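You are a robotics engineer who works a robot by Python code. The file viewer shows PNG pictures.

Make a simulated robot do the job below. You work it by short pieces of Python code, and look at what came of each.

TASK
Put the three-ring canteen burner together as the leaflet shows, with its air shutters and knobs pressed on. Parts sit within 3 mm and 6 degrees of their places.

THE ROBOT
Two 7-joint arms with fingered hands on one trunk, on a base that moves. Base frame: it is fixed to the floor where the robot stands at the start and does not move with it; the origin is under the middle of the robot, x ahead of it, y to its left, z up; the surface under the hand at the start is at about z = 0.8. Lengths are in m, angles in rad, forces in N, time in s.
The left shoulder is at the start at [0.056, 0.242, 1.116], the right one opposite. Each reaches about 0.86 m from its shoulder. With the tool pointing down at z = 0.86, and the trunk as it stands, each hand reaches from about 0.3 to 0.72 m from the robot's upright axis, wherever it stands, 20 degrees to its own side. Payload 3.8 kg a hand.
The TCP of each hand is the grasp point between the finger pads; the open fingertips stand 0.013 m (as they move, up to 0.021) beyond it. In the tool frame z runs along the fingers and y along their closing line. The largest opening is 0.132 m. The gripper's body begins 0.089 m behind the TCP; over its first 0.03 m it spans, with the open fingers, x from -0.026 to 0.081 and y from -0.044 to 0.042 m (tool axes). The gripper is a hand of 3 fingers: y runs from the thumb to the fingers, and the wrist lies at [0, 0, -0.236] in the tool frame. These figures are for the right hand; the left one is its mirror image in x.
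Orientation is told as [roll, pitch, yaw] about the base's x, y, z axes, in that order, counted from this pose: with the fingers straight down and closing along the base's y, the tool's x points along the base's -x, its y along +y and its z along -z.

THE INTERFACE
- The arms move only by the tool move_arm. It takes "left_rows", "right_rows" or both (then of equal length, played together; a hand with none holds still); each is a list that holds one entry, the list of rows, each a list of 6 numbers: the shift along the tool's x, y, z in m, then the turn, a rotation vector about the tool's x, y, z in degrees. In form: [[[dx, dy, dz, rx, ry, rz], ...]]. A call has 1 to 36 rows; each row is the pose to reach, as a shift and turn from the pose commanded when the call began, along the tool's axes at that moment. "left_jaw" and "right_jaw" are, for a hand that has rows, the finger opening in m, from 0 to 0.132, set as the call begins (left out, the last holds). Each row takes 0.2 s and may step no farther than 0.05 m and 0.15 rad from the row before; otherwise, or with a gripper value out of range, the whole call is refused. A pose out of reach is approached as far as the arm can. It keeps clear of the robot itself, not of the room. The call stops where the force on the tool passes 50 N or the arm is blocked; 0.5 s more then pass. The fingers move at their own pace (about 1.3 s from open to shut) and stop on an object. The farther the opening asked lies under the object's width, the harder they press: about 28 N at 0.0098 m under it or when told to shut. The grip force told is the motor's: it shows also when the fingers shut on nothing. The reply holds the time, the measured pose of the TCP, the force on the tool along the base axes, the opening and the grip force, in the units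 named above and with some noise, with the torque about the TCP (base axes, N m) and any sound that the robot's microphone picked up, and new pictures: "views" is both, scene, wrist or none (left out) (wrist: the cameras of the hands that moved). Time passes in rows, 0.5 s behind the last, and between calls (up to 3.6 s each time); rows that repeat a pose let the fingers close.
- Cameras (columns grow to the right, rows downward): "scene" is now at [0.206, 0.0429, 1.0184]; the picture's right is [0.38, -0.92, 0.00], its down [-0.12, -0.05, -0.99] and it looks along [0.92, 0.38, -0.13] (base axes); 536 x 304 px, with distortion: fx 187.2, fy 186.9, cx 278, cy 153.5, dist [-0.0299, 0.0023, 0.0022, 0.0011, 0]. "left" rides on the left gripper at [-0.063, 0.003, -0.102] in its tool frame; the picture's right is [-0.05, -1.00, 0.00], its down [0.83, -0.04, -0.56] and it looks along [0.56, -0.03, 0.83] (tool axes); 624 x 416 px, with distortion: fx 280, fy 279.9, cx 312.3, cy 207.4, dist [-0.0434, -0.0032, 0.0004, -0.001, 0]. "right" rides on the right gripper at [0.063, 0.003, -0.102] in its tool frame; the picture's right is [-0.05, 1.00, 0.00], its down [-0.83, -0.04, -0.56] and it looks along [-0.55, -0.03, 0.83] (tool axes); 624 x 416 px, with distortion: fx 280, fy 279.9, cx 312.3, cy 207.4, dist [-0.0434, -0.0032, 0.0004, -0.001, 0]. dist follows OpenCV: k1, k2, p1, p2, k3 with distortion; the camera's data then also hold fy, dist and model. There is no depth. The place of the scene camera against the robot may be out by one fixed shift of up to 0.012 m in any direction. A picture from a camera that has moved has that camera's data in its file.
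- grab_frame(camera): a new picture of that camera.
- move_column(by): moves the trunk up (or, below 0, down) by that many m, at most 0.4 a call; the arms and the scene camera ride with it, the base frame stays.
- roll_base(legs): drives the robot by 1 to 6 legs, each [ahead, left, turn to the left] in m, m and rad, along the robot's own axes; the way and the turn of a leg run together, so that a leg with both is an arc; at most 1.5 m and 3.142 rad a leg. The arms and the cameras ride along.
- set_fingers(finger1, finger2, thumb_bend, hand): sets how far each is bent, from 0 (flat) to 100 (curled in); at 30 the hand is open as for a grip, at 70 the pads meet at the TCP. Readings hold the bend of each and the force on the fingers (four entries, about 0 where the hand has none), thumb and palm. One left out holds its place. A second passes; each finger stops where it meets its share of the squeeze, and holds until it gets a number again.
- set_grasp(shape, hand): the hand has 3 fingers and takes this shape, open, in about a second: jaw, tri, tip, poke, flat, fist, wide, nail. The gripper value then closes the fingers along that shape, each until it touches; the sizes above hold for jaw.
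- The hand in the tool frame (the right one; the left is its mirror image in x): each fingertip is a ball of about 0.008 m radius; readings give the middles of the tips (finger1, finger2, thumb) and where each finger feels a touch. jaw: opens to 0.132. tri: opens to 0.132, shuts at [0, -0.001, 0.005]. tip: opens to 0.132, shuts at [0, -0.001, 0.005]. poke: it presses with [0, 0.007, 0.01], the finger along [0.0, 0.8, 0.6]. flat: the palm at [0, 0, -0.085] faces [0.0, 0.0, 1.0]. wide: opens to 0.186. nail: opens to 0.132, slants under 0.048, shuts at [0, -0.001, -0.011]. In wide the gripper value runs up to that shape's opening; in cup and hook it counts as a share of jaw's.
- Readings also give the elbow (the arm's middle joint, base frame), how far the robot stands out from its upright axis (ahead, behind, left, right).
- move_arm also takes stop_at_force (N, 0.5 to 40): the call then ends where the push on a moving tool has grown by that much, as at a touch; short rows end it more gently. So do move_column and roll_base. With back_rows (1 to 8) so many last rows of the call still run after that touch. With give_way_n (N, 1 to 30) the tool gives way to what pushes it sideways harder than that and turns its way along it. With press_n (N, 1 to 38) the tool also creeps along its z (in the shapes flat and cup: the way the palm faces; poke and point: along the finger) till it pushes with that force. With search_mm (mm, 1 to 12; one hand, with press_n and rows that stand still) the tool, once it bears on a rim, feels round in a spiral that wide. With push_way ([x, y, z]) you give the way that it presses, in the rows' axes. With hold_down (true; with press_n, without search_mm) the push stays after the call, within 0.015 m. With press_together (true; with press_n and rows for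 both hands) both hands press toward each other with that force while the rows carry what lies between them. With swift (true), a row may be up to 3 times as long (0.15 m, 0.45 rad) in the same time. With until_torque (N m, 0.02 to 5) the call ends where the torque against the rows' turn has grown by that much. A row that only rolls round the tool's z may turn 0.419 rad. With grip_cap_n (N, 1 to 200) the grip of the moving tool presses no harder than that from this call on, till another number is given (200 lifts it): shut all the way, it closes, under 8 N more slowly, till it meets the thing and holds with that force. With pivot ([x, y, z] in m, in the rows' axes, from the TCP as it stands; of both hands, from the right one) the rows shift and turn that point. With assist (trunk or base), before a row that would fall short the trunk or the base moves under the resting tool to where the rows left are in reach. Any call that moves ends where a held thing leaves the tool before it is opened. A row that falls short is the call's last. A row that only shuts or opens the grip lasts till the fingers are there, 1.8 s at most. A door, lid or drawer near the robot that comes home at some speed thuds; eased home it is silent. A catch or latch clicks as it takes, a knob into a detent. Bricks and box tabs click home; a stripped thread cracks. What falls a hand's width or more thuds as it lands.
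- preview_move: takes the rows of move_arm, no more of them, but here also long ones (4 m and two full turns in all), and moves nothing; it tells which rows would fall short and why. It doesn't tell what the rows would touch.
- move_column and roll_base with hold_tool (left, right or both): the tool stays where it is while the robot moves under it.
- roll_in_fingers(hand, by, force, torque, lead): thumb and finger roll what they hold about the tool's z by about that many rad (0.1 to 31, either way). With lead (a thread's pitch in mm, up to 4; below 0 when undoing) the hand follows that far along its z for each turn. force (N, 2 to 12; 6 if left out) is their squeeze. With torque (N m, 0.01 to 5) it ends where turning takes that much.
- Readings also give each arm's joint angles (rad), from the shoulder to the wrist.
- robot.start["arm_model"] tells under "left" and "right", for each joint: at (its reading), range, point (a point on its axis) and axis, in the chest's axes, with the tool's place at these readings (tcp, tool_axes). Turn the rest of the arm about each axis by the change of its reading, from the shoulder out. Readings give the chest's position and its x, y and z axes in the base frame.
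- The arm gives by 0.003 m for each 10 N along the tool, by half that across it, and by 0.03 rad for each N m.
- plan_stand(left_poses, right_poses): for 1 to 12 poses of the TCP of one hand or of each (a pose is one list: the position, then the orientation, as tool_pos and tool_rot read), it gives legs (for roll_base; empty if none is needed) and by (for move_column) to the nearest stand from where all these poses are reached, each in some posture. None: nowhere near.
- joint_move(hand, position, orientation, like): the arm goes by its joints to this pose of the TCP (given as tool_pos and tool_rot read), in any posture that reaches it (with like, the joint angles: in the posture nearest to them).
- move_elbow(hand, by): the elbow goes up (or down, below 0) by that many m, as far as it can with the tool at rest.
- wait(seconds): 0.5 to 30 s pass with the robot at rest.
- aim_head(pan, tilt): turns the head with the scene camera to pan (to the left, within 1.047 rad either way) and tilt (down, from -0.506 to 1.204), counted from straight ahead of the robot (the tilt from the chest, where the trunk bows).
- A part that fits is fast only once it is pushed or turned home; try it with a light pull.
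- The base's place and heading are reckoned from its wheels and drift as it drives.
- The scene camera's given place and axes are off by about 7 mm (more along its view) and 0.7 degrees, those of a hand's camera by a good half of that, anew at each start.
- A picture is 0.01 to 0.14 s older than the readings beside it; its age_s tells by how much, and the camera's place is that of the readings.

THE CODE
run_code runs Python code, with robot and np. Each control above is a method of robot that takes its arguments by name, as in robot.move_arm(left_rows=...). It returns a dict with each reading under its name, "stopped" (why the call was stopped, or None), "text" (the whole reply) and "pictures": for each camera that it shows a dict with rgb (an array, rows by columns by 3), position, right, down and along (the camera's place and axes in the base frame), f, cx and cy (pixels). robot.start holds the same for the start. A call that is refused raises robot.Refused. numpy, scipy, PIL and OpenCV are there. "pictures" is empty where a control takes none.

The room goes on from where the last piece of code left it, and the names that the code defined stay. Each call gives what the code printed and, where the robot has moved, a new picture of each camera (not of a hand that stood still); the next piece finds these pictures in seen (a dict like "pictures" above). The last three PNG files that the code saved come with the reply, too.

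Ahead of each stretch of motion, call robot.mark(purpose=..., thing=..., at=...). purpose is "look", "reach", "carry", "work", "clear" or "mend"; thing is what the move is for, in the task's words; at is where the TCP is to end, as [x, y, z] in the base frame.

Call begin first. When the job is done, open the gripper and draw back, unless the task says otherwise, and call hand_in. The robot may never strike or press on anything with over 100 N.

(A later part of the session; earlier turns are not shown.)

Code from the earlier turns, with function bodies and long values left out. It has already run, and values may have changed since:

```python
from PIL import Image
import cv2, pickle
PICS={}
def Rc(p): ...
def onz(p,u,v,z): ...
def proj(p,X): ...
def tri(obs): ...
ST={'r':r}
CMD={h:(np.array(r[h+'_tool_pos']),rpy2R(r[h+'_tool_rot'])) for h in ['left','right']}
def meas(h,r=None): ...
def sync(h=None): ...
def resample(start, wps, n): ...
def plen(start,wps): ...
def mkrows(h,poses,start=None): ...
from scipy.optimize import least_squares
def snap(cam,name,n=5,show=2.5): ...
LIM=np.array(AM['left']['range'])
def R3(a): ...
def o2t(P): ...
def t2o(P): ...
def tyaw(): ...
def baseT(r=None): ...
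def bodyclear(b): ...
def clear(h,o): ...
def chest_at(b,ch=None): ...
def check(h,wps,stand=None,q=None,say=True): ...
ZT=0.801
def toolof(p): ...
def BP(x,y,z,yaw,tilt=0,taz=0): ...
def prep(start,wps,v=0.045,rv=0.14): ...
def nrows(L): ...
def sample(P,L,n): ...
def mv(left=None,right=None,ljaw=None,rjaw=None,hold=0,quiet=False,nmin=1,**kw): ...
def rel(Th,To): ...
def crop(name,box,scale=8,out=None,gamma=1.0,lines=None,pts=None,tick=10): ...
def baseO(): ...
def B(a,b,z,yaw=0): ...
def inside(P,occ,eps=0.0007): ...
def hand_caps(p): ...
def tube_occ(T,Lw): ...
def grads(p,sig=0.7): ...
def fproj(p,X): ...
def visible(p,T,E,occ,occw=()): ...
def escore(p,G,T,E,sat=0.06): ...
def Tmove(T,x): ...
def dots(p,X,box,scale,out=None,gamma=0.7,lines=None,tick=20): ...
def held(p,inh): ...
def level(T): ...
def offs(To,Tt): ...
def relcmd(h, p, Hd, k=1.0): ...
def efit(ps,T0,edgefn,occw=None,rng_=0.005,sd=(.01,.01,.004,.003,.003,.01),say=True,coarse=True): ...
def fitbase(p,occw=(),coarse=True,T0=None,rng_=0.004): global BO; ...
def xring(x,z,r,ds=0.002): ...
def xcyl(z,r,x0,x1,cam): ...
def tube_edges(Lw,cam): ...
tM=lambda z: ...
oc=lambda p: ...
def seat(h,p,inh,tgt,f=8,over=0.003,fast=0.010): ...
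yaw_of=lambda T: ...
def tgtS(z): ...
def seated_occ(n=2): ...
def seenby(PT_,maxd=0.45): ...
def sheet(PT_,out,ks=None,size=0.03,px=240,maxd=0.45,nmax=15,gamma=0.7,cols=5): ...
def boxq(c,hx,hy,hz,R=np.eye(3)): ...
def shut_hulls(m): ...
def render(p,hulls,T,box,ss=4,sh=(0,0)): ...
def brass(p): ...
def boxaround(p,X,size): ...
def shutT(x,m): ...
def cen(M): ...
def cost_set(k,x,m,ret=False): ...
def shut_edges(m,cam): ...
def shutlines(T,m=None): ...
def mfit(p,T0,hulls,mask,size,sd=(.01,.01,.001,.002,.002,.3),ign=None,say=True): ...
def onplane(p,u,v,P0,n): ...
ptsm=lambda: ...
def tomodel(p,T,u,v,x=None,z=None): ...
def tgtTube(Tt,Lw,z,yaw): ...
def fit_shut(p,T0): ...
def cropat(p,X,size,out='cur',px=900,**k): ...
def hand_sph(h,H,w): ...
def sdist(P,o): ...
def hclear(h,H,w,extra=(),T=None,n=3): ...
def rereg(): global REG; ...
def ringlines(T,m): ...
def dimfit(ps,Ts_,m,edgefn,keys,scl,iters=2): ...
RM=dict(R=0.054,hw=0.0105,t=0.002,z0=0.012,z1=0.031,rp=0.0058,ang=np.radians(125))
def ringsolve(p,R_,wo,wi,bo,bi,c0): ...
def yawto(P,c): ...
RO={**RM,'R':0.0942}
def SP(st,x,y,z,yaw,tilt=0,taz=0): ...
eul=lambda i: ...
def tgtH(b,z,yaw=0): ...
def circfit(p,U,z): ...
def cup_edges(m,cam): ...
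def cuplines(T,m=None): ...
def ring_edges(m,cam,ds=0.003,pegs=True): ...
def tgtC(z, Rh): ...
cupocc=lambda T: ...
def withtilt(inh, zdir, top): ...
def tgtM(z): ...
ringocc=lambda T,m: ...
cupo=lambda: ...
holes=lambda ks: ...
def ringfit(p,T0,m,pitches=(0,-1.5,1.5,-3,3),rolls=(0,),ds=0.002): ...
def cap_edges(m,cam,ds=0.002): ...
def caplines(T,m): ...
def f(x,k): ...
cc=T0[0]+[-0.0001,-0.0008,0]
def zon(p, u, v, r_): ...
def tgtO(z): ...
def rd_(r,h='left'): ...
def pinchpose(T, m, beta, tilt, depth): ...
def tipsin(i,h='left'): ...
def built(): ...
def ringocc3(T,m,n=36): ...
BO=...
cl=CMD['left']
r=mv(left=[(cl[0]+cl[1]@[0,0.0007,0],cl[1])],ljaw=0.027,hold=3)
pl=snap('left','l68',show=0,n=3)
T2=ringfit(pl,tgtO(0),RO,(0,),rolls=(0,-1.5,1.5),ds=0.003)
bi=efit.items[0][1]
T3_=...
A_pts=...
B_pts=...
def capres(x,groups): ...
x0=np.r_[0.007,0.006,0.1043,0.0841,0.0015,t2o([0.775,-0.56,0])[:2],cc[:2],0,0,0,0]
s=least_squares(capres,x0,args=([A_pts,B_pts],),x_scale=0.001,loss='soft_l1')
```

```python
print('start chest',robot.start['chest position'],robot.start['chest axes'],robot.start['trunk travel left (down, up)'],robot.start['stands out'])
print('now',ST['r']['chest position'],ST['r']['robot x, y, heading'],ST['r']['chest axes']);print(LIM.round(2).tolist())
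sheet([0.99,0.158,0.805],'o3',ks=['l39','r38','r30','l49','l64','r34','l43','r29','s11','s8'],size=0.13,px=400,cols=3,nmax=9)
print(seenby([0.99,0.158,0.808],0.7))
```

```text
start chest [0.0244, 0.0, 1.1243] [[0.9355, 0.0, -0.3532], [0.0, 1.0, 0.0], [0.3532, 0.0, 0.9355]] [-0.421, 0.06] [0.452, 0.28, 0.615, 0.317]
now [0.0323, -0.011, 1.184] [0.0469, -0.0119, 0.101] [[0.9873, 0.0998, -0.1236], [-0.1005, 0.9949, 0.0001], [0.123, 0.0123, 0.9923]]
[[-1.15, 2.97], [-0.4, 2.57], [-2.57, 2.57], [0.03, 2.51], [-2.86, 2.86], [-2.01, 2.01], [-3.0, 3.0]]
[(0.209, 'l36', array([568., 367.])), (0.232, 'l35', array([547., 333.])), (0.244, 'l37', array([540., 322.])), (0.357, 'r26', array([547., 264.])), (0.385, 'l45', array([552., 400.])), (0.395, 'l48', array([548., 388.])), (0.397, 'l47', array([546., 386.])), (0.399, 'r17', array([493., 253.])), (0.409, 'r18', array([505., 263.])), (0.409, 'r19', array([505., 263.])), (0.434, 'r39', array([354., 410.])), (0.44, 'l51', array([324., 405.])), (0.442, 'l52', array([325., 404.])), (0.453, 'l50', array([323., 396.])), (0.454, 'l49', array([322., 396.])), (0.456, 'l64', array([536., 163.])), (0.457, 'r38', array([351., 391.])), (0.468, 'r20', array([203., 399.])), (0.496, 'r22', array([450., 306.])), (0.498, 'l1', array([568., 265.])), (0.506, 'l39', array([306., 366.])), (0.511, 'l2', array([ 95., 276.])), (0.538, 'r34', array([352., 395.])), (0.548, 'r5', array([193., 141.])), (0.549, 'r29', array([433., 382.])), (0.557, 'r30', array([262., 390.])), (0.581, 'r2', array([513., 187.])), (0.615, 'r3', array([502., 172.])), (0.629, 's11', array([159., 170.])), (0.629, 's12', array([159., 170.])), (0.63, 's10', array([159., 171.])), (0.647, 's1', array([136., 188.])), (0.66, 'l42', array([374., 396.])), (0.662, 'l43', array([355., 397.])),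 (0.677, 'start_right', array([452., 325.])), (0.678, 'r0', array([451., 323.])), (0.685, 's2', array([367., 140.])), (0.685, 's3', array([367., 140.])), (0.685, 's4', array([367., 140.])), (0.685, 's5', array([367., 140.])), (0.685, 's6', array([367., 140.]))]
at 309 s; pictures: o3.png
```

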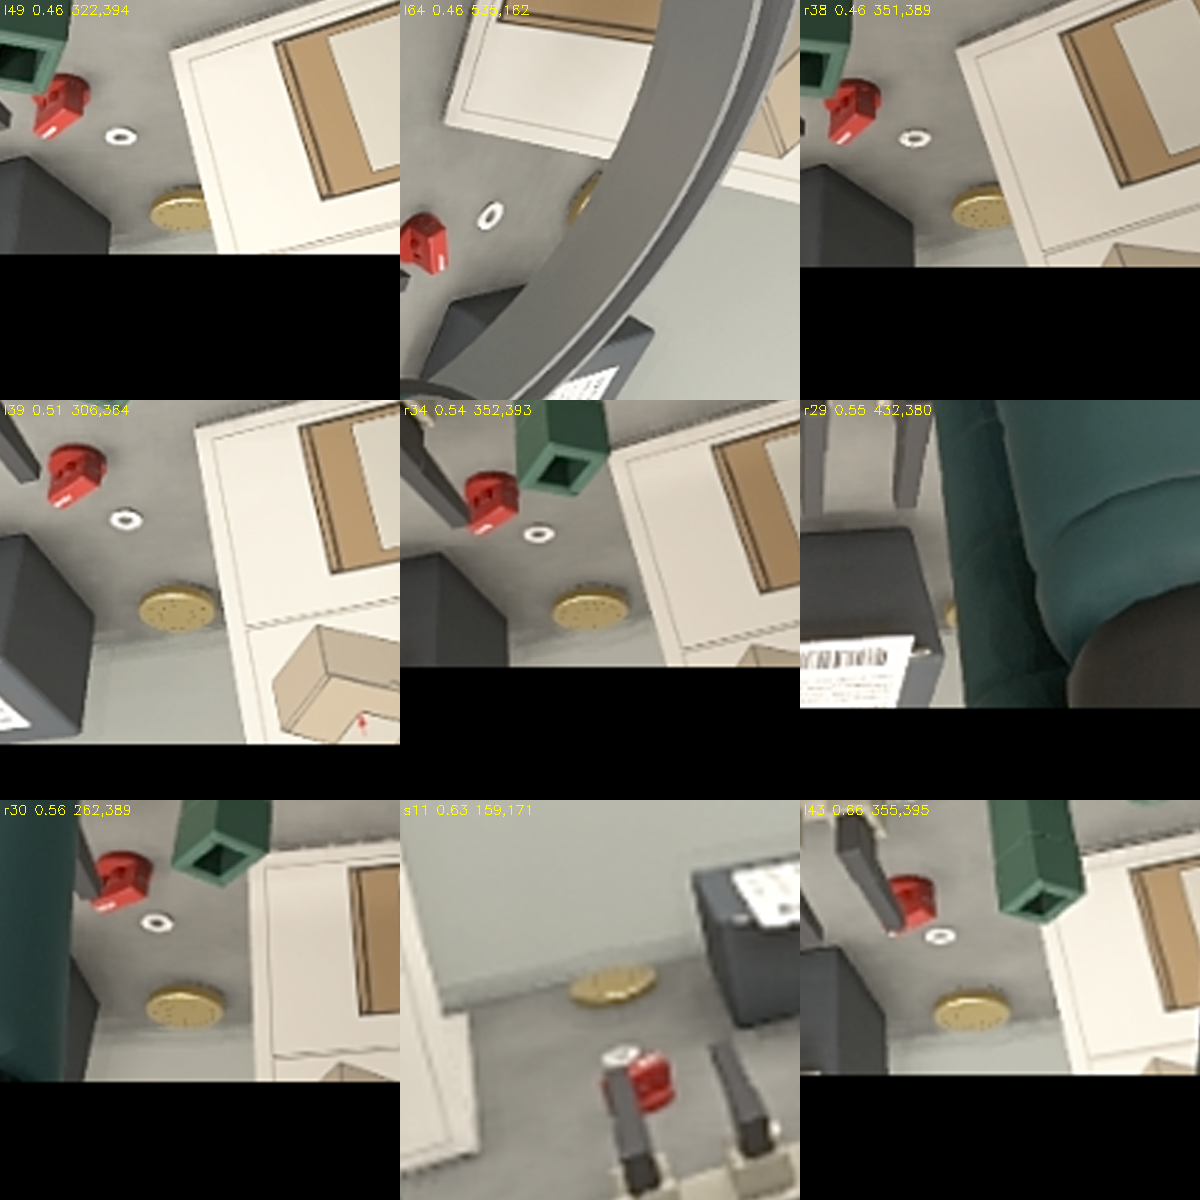

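```python
import inspect
sync()
p0,R0=meas('left');print(o2t(p0),CMD['left'][0]-p0, baseT())
print([k for k in PICS])
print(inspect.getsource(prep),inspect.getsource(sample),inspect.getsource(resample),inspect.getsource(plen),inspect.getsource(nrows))
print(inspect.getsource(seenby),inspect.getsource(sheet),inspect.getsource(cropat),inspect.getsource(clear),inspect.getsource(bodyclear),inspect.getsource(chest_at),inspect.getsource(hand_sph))
```

```text
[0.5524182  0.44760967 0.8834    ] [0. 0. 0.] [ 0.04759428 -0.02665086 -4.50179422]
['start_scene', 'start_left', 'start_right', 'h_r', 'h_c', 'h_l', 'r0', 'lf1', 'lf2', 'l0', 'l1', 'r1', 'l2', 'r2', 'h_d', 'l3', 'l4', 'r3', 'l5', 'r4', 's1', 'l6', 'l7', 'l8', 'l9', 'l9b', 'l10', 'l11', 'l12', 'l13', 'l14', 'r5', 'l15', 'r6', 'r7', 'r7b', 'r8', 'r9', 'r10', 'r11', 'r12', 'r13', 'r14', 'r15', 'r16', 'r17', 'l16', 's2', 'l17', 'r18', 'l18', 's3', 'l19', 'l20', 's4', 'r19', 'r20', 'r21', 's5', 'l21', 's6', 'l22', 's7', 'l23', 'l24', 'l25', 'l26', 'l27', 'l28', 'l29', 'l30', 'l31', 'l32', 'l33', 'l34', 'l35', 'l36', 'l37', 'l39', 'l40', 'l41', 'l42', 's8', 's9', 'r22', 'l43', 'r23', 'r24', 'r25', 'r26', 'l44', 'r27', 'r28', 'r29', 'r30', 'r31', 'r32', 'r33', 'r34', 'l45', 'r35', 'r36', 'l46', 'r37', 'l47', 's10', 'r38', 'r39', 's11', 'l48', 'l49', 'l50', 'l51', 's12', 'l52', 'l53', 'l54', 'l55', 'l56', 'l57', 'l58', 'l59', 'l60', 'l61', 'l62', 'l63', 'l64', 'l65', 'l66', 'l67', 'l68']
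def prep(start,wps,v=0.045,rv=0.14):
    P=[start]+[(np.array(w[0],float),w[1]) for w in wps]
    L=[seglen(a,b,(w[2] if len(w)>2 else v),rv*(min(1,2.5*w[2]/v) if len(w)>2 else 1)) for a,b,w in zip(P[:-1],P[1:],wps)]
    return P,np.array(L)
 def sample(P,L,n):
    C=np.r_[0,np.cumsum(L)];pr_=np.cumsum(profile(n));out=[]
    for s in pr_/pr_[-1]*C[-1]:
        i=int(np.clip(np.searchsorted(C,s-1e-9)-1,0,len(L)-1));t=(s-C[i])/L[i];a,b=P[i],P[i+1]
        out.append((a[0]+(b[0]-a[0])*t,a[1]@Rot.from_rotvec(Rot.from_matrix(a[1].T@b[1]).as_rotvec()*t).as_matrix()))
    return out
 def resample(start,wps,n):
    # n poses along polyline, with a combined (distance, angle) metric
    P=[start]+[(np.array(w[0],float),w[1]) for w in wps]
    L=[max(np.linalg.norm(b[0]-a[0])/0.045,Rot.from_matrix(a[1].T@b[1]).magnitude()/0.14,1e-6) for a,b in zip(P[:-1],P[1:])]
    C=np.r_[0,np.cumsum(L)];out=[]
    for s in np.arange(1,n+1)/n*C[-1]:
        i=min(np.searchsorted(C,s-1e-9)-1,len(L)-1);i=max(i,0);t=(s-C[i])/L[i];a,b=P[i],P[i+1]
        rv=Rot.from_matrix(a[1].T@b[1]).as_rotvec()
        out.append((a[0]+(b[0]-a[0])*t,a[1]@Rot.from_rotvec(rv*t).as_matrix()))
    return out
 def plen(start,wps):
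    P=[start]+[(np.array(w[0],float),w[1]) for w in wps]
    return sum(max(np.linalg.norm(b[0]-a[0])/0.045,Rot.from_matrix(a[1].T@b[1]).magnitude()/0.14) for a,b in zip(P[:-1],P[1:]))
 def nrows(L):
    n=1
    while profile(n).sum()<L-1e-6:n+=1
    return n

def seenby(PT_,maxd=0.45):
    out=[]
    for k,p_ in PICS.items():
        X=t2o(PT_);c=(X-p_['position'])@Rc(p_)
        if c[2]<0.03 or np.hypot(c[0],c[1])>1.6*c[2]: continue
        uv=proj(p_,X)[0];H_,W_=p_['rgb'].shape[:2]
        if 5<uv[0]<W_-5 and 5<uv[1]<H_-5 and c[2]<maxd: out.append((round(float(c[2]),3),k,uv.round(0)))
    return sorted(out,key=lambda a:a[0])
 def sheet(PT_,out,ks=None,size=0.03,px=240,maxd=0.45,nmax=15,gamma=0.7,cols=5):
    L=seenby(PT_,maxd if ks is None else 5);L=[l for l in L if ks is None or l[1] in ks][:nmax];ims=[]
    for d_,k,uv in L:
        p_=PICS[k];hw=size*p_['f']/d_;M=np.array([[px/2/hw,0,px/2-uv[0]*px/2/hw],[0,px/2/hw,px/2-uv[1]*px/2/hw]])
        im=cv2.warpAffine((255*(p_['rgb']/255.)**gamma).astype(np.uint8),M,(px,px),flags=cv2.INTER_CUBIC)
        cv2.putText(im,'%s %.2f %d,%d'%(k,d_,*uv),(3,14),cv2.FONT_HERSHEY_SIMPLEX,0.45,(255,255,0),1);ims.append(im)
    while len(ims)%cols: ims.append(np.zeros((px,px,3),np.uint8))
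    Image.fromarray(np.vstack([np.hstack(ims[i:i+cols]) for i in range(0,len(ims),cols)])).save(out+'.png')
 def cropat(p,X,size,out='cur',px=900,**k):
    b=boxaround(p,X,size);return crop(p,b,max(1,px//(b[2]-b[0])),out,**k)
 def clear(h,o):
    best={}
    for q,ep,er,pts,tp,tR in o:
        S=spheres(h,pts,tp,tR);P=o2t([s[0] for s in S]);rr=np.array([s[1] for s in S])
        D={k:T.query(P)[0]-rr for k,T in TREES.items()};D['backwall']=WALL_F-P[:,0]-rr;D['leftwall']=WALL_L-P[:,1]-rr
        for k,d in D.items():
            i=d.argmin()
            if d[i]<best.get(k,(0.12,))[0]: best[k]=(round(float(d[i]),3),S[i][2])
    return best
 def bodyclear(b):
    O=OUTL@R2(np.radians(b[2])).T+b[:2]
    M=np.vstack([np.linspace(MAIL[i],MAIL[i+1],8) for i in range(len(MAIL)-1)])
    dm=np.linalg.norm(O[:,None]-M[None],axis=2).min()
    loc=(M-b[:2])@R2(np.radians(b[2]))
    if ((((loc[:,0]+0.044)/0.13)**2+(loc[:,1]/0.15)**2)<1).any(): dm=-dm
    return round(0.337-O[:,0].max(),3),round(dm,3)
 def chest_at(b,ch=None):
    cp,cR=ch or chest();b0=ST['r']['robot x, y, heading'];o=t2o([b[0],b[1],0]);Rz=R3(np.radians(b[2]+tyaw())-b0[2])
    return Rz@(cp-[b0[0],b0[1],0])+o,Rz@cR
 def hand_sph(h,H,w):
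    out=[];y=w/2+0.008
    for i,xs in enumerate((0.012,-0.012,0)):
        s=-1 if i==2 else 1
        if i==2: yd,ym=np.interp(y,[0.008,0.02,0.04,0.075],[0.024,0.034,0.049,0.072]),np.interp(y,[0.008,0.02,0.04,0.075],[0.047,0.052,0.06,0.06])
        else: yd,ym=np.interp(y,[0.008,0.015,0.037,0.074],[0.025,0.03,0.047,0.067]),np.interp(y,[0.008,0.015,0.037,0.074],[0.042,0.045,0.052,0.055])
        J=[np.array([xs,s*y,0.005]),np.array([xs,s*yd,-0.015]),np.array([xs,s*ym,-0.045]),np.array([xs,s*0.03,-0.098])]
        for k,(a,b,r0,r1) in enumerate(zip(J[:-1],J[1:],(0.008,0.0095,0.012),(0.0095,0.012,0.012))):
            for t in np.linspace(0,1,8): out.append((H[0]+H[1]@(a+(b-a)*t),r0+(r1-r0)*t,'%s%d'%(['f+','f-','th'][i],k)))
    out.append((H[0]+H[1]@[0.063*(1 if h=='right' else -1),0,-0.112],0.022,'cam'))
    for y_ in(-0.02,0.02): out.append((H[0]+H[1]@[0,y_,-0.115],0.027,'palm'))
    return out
at 309 s; pictures: none, as the robot has not moved
```

```python
print(seenby([0.995,0.152,0.806],1.2))
sheet([0.995,0.152,0.806],'a',size=0.07,px=300,maxd=0.7,nmax=20)
```

```text
[(0.214, 'l36', array([567., 370.])), (0.237, 'l35', array([546., 336.])), (0.249, 'l37', array([539., 325.])), (0.361, 'r26', array([540., 266.])), (0.39, 'l45', array([553., 400.])), (0.399, 'l48', array([549., 388.])), (0.401, 'l47', array([547., 386.])), (0.404, 'r17', array([488., 255.])), (0.415, 'r18', array([501., 266.])), (0.415, 'r19', array([501., 266.])), (0.44, 'r39', array([352., 411.])), (0.445, 'l51', array([322., 405.])), (0.447, 'l52', array([322., 404.])), (0.459, 'l50', array([321., 396.])), (0.46, 'l49', array([320., 397.])), (0.462, 'r38', array([349., 391.])), (0.462, 'l64', array([536., 165.])), (0.474, 'r20', array([201., 398.])), (0.501, 'r22', array([446., 307.])), (0.503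, 'l1', array([568., 266.])), (0.512, 'l39', array([304., 367.])), (0.515, 'l2', array([ 93., 277.])), (0.543, 'r34', array([350., 395.])), (0.549, 'r5', array([189., 140.])), (0.554, 'r29', array([429., 382.])), (0.562, 'r30', array([259., 391.])), (0.587, 'r2', array([509., 188.])), (0.621, 'r3', array([498., 173.])), (0.637, 's10', array([161., 170.])), (0.637, 's11', array([161., 170.])), (0.637, 's12', array([161., 170.])), (0.653, 's1', array([138., 188.])), (0.666, 'l42', array([374., 397.])), (0.667, 'l43', array([353., 397.])), (0.683, 'start_right', array([450., 325.])), (0.683, 'r0', array([448., 324.])), (0.688, 's2', array([369., 140.])), (0.688, 's3', array([369., 140.])), (0.688, 's4', array([369., 140.])), (0.688, 's5', array([369., 140.])), (0.688, 's6', array([369., 140.])), (0.709, 'r1', array([576., 160.])), (0.71, 'lf2', array([588., 259.])), (0.71, 's9', array([233., 161.])), (0.723, 'h_l', array([374., 114.])), (0.735, 's8', array([223., 158.])), (0.738, 'h_c', array([194., 113.])), (0.753, 's7', array([309., 134.])), (0.759, 'lf1', array([506., 264.])), (0.817, 'start_scene', array([281., 178.]))]
at 309 s; pictures: a.png
```

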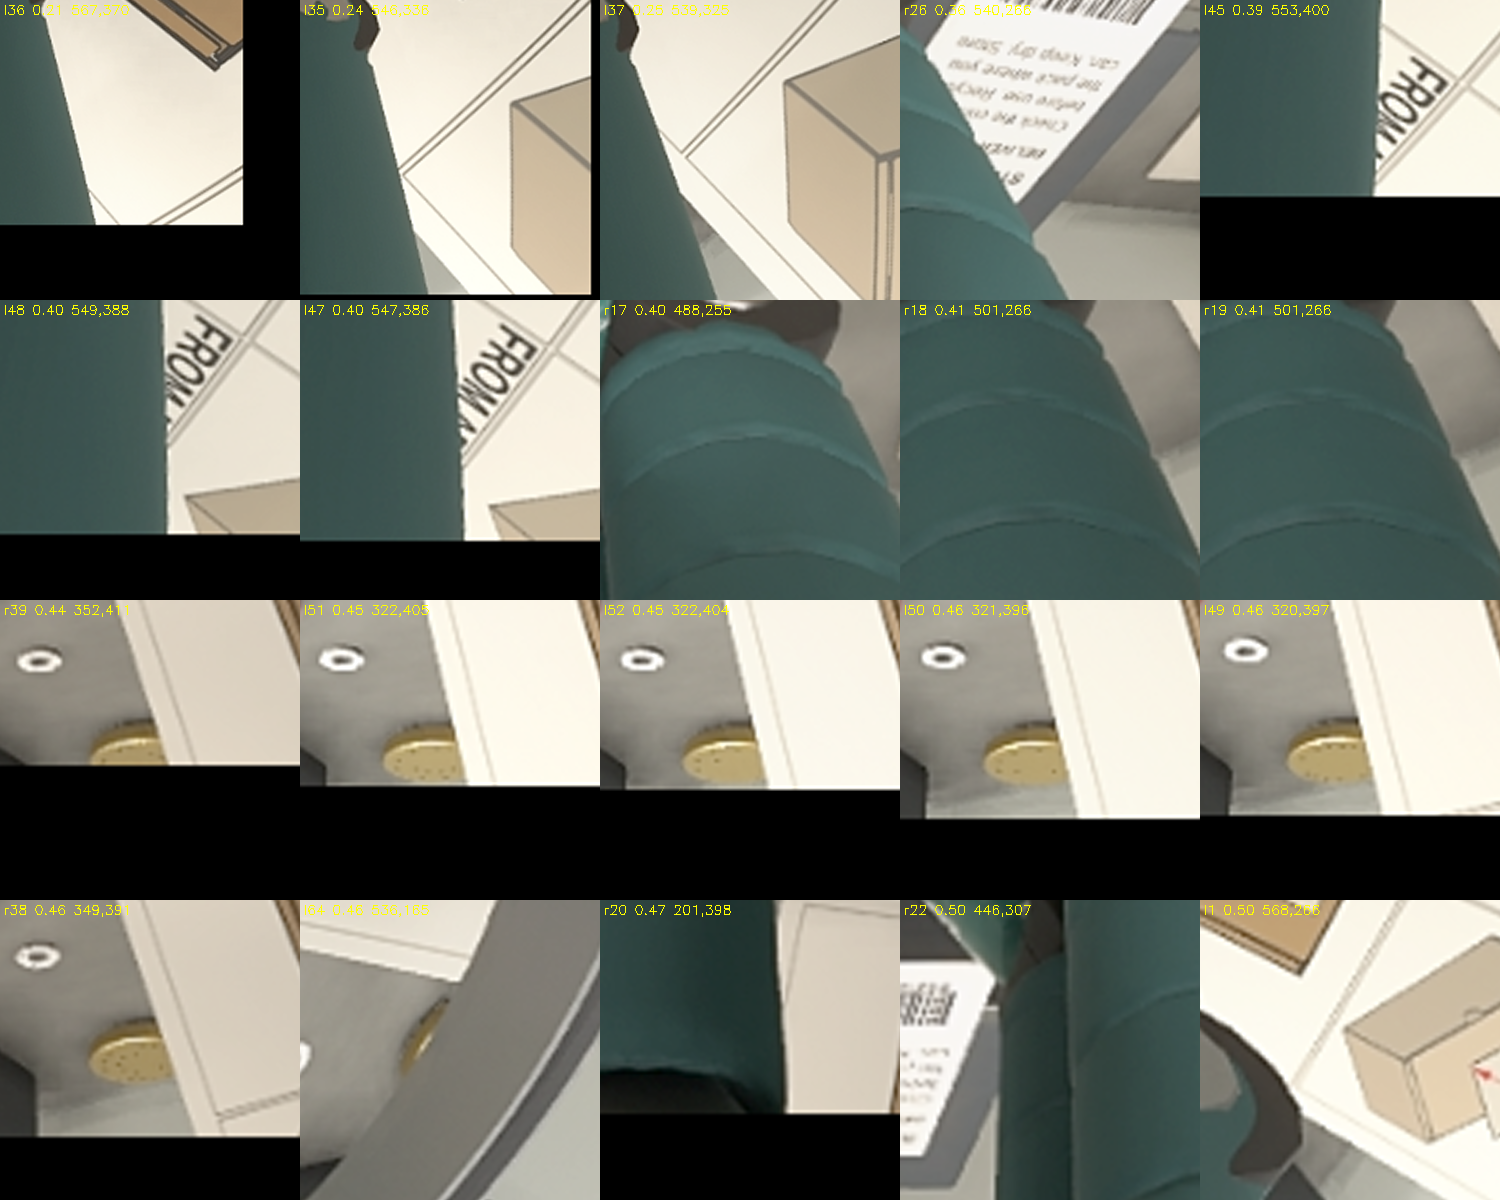

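```python
sheet([0.995,0.152,0.806],'a',ks=['l39','r34','r29','r30','r2','r3','r5','l2','s10','s12','l42','l43','r0','s1','h_c'],size=0.11,px=300,nmax=20)
Image.fromarray(PICS['r30']['rgb']).resize((1248,832),Image.LANCZOS).save('b.png')
Image.fromarray(PICS['l39']['rgb']).resize((1248,832),Image.LANCZOS).save('c.png')
```

```text
at 309 s; pictures: a.png, b.png, c.png
```

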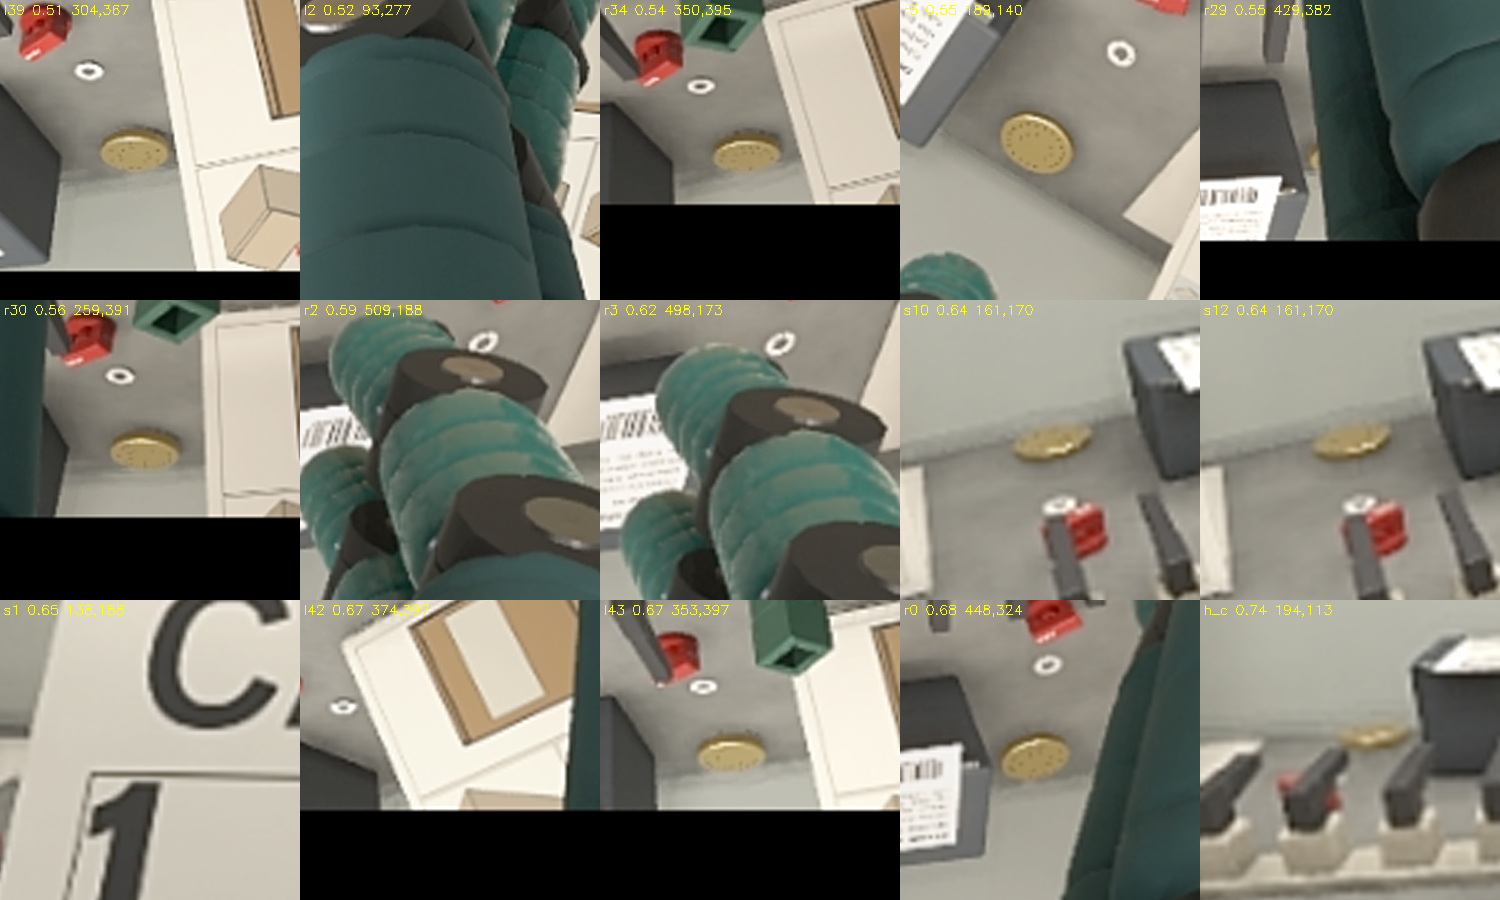

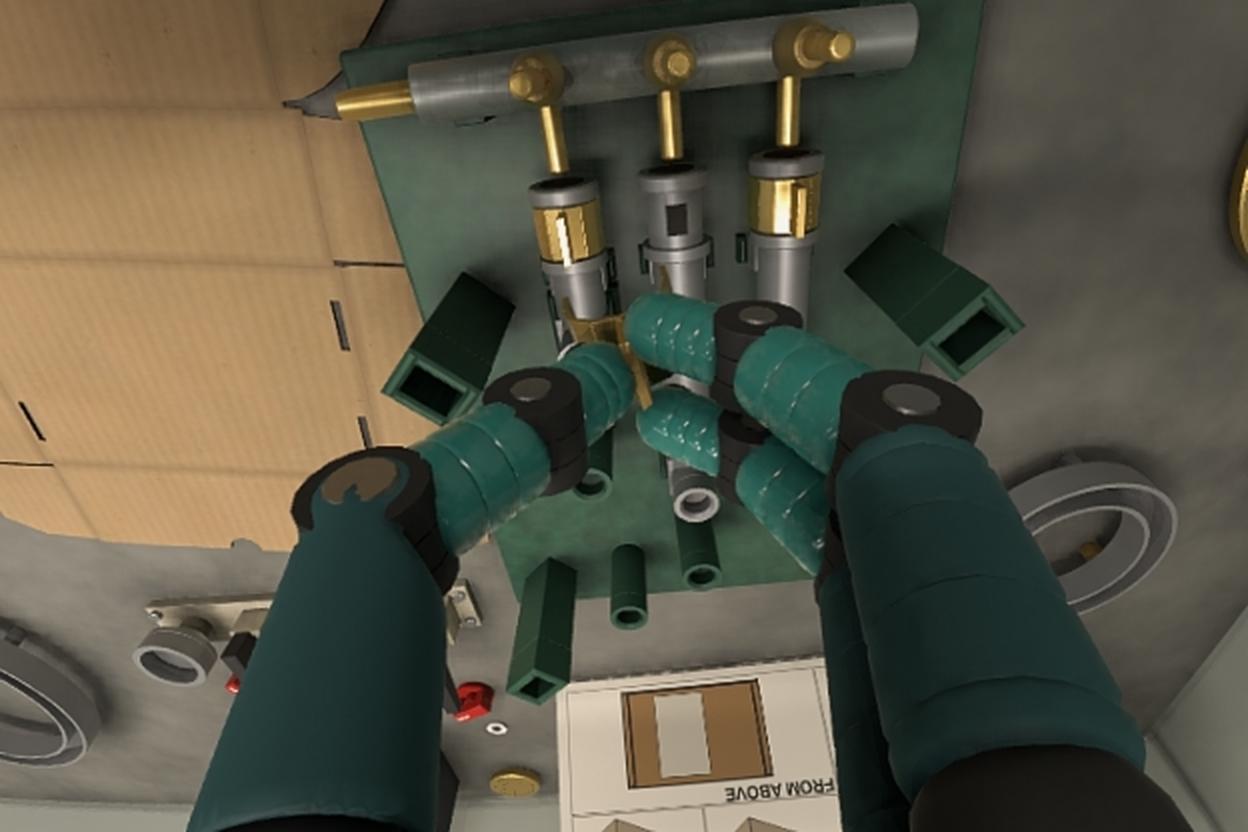

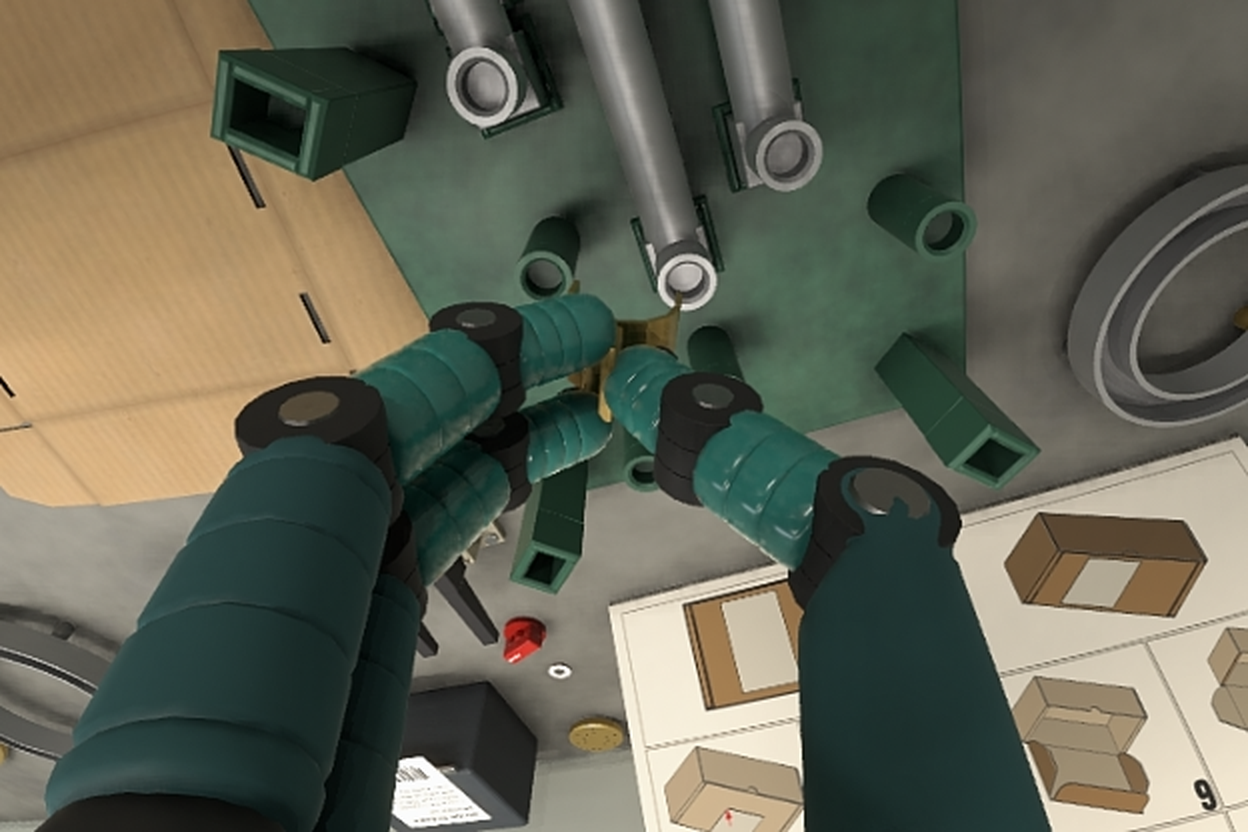

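```python
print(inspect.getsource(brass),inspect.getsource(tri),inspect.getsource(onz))
cs={}
for k in ['l39','r34','r30','r5','l43','r0','s10','s12']:
    p=PICS[k];X=t2o([0.995,0.152,0.806]);uv=proj(p,X)[0];d=((X-p['position'])@Rc(p))[2];hw=int(0.06*p['f']/d)
    x0,y0=int(uv[0])-hw,int(uv[1])-hw
    im=p['rgb'][max(y0,0):y0+2*hw,max(x0,0):x0+2*hw].astype(float)
    w=np.clip(((im[...,0]+im[...,1])/2-im[...,2])/((im[...,0]+im[...,1])/2+1)-0.2,0,0.2)/0.2
    w*= (im[...,1]>0.72*im[...,0])&(im[...,1]<im[...,0])
    n,lab,st,cen=cv2.connectedComponentsWithStats((w>0.3).astype(np.uint8))
    i=1+np.argmin(np.linalg.norm(cen[1:]-[hw,hw],axis=1)+1000*(st[1:,4]<15))
    c=cen[i]+[max(x0,0),max(y0,0)];cs[k]=c
    print(k,c.round(1),st[i],o2t(onz(p,c,0.807)).round(4),'width',round(st[i][2]*d/p['f'],4),'cam',o2t(p['position']).round(3))
```

```text
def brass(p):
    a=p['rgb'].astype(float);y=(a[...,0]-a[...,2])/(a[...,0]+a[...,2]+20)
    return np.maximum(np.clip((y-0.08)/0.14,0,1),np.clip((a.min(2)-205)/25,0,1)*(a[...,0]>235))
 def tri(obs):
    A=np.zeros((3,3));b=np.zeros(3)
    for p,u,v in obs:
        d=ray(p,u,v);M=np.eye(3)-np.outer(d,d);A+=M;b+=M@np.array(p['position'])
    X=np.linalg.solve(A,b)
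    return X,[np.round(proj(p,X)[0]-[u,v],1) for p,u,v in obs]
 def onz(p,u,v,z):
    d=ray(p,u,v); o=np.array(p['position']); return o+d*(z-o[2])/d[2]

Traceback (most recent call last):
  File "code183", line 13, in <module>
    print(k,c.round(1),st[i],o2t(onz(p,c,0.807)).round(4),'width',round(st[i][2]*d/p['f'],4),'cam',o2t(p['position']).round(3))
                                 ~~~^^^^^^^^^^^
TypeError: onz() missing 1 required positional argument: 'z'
at 309 s; pictures: none, as the robot has not moved
```

```python
cs={}
for k in ['l39','r34','r30','r5','l43','r0','s10','s12']:
    p=PICS[k];X=t2o([0.995,0.152,0.806]);uv=proj(p,X)[0];d=((X-p['position'])@Rc(p))[2];hw=int(0.06*p['f']/d)
    x0,y0=int(uv[0])-hw,int(uv[1])-hw
    im=p['rgb'][max(y0,0):y0+2*hw,max(x0,0):x0+2*hw].astype(float)
    w=np.clip(((im[...,0]+im[...,1])/2-im[...,2])/((im[...,0]+im[...,1])/2+1)-0.2,0,0.2)/0.2
    w*= (im[...,1]>0.72*im[...,0])&(im[...,1]<im[...,0])
    n,lab,st,cen=cv2.connectedComponentsWithStats((w>0.3).astype(np.uint8))
    i=1+np.argmin(np.linalg.norm(cen[1:]-[hw,hw],axis=1)+1000*(st[1:,4]<15))
    c=cen[i]+[max(x0,0),max(y0,0)];cs[k]=c
    print(k,c.round(1),st[i],o2t(onz(p,*c,0.807)).round(4),'width',round(st[i][2]*d/p['f'],4),'cam',o2t(p['position']).round(3))
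X,e=tri([(PICS[k],*cs[k]) for k in ['l39','r34','r30','r5','r0']]);print(o2t(X),e)
cropat(PICS['r5'],t2o([0.98,0.14,0.806]),0.16,'a')
cropat(PICS['r30'],t2o([0.995,0.152,0.806]),0.05,'b')
cropat(PICS['r38'],t2o([0.995,0.152,0.806]),0.05,'c')
```

```text
l39 [297.8 366.7] [ 12  24  29  18 403] [0.9894 0.1419 0.807 ] width 0.053 cam [0.5   0.344 1.066]
r34 [348.4 395.5] [ 17  23  26  16 340] [0.9914 0.1503 0.807 ] width 0.0504 cam [0.409 0.342 1.051]
r30 [257.2 390.8] [ 14  22  27  16 325] [0.9929 0.148  0.807 ] width 0.0542 cam [0.388 0.331 1.068]
r5 [184.  137.3] [ 11  15  29  25 541] [0.9946 0.1407 0.807 ] width 0.0569 cam [0.601 0.088 1.274]
l43 [347.1 397.4] [ 10  21  21  12 205] [0.9902 0.1386 0.807 ] width 0.05 cam [0.247 0.305 1.099]
r0 [443.1 325.9] [  9  19  22  15 263] [0.9976 0.1388 0.807 ] width 0.0537 cam [ 0.313 -0.038  1.211]
s10 [161.7 168.6] [ 11  12  17   8 107] [1.0048 0.1474 0.807 ] width 0.0579 cam [0.288 0.171 1.078]
s12 [161.4 168.5] [ 10  13  18   8 107] [1.0045 0.1481 0.807 ] width 0.0613 cam [0.288 0.171 1.077]
[1.00182593 0.14215136 0.80208649] [array([2.6, 0.4]), array([-2.2,  0.2]), array([-1.4, -0.5]), array([-0.3,  1.2]), array([ 0.6, -1. ])]
at 309 s; pictures: a.png, b.png, c.png
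```

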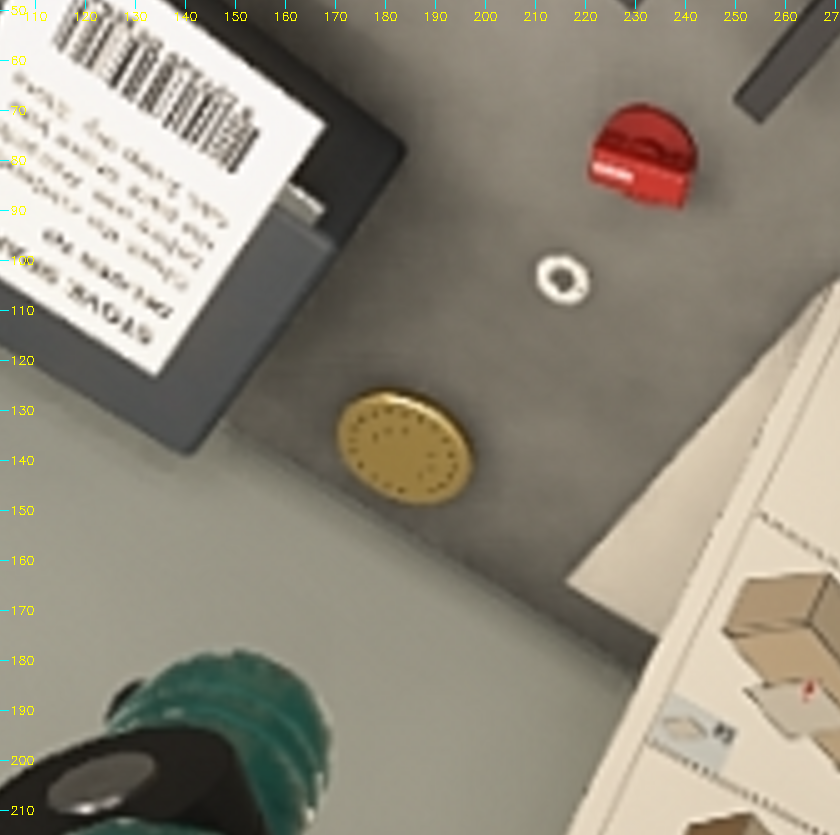

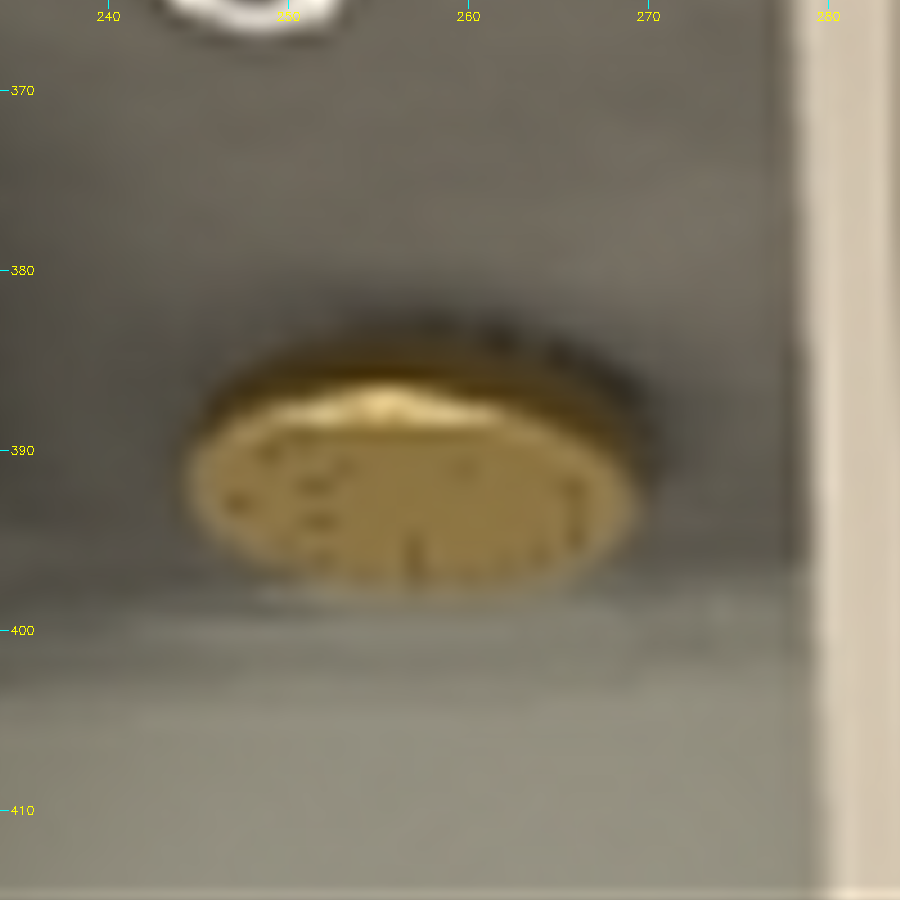

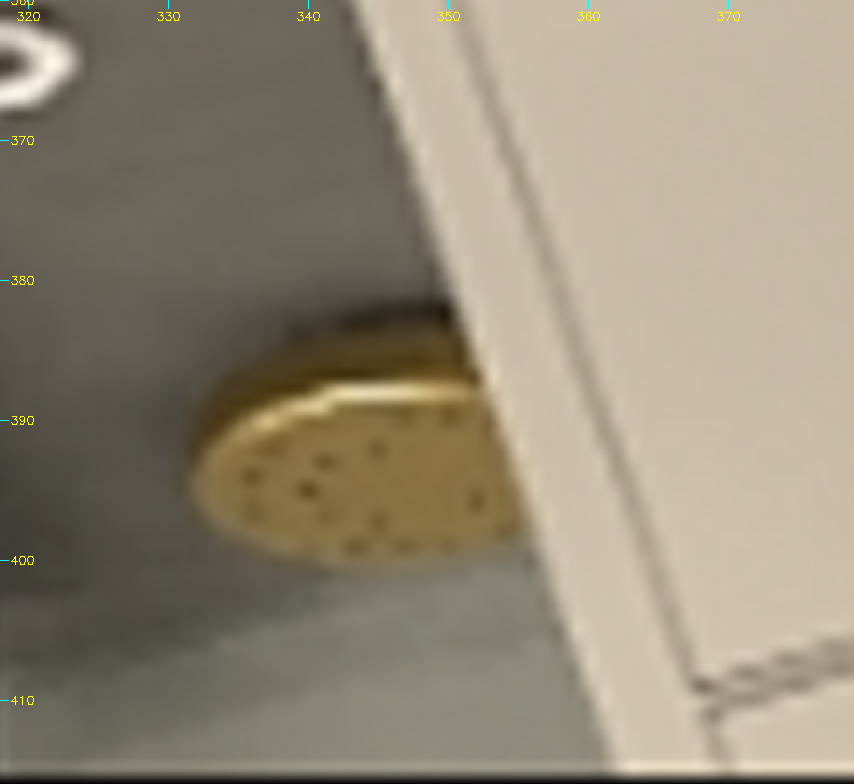

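```python
def as_now(st,H):
    # pose H (odom frame) as seen from stand st, put relative to the present stand
    b=ST['r']['robot x, y, heading'];o=t2o([st[0],st[1],0]);Rz=R3(b[2]-np.radians(st[2]+tyaw()))
    return (Rz@(H[0]-o)+[b[0],b[1],0],Rz@H[1])
def pv(h,wps,n=None):
    n=n or min(36,int(np.ceil(plen(CMD[h],wps))))
    ps=resample(CMD[h],wps,n)
    return robot.preview_move(**{h+'_rows':[mkrows(h,ps)]})
x=pv('left',[BP(0.47,0.35,0.98,105),BP(0.056+0.62*np.cos(1.2),0.242+0.62*np.sin(1.2),0.81,70)])
print(x['text'][:1500]);print({k:v for k,v in x.items() if k not in('text','pictures')})
```

```text
every row is in reach
left fingertips at the last pose, as now bent (base frame): [[0.227, 0.841, 0.798], [0.23, 0.817, 0.798], [0.266, 0.835, 0.815]]
{'stopped': None, 'every row is in reach': '', 'left fingertips at the last pose, as now bent (base frame)': [[0.227, 0.841, 0.798], [0.23, 0.817, 0.798], [0.266, 0.835, 0.815]]}
at 309 s; pictures: scene
```

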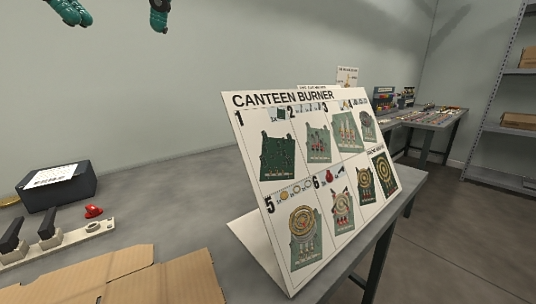

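```python
for d in (0.62,0.64,0.66,0.69):
    x=pv('left',[BP(0.47,0.35,0.98,105),BP(0.056+d*np.cos(1.2),0.242+d*np.sin(1.2),0.81,70)])
    print(d,x['text'][:900]);print()
H=BP(0.056+0.62*np.cos(1.2),0.242+0.62*np.sin(1.2),0.81,70)
check('left',[BP(0.47,0.35,0.98,105),H]); print(H[0])
```

```text
0.62 every row is in reach
left fingertips at the last pose, as now bent (base frame): [[0.227, 0.841, 0.798], [0.23, 0.817, 0.798], [0.266, 0.835, 0.815]]

0.64 left hand would fall short: row 26 (row 26: the arm is stretched; short by 0.013 m and 0.017 rad; the last pose is in reach with the trunk moved by -0.05 m; with assist the robot looks for a place from which the rows are in reach)
left fingertips at the last pose, as now bent (base frame): [[0.233, 0.86, 0.798], [0.236, 0.836, 0.798], [0.272, 0.854, 0.815]]

0.66 left hand would fall short: row 27 (row 27: the arm is stretched; short by 0.036 m and 0.035 rad; the last pose is in reach with the trunk moved by -0.1 m; with assist the robot looks for a place from which the rows are in reach)
left fingertips at the last pose, as now bent (base frame): [[0.238, 0.88, 0.798], [0.241, 0.856, 0.798], [0.277, 0.874, 0.815]]

0.69 left hand would fall short: row 26, 27 (row 26: the arm is stretched; short by 0.022 m and 0.017 rad; no clear posture reaches the last pose from here; it does with the base 0.071 m ahead and 0.071 to the left and the trunk moved by -0.15; with assist the robot looks for a place from which the rows are in reach)
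left fingertips at the last pose, as now bent (base frame): [[0.246, 0.909, 0.798], [0.249, 0.885, 0.798], [0.285, 0.903, 0.815]]

left err max 0.0000/0.000 end 0.0000 q [ 0.4   1.45 -1.01  0.44 -0.53  1.01 -1.2 ] elbowT [0.172 0.522 1.128] {'leftwall': (-0.018, 'cam')}
[0.24346593 0.83208474 0.81      ]
at 309 s; pictures: scene
```

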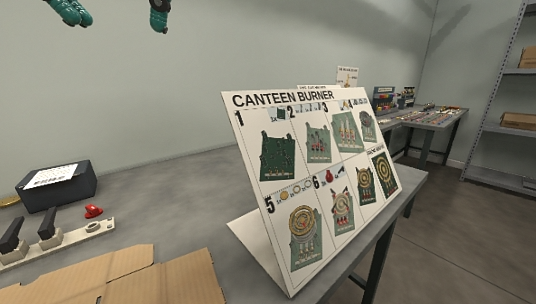

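```python
cropat(PICS['r5'],t2o([0.96,0.06,0.83]),0.16,'a')
cropat(PICS['r0'],t2o([0.96,0.08,0.83]),0.16,'b')
cropat(PICS['s12'],t2o([0.96,0.08,0.83]),0.16,'c')
```

```text
at 309 s; pictures: a.png, b.png, c.png
```

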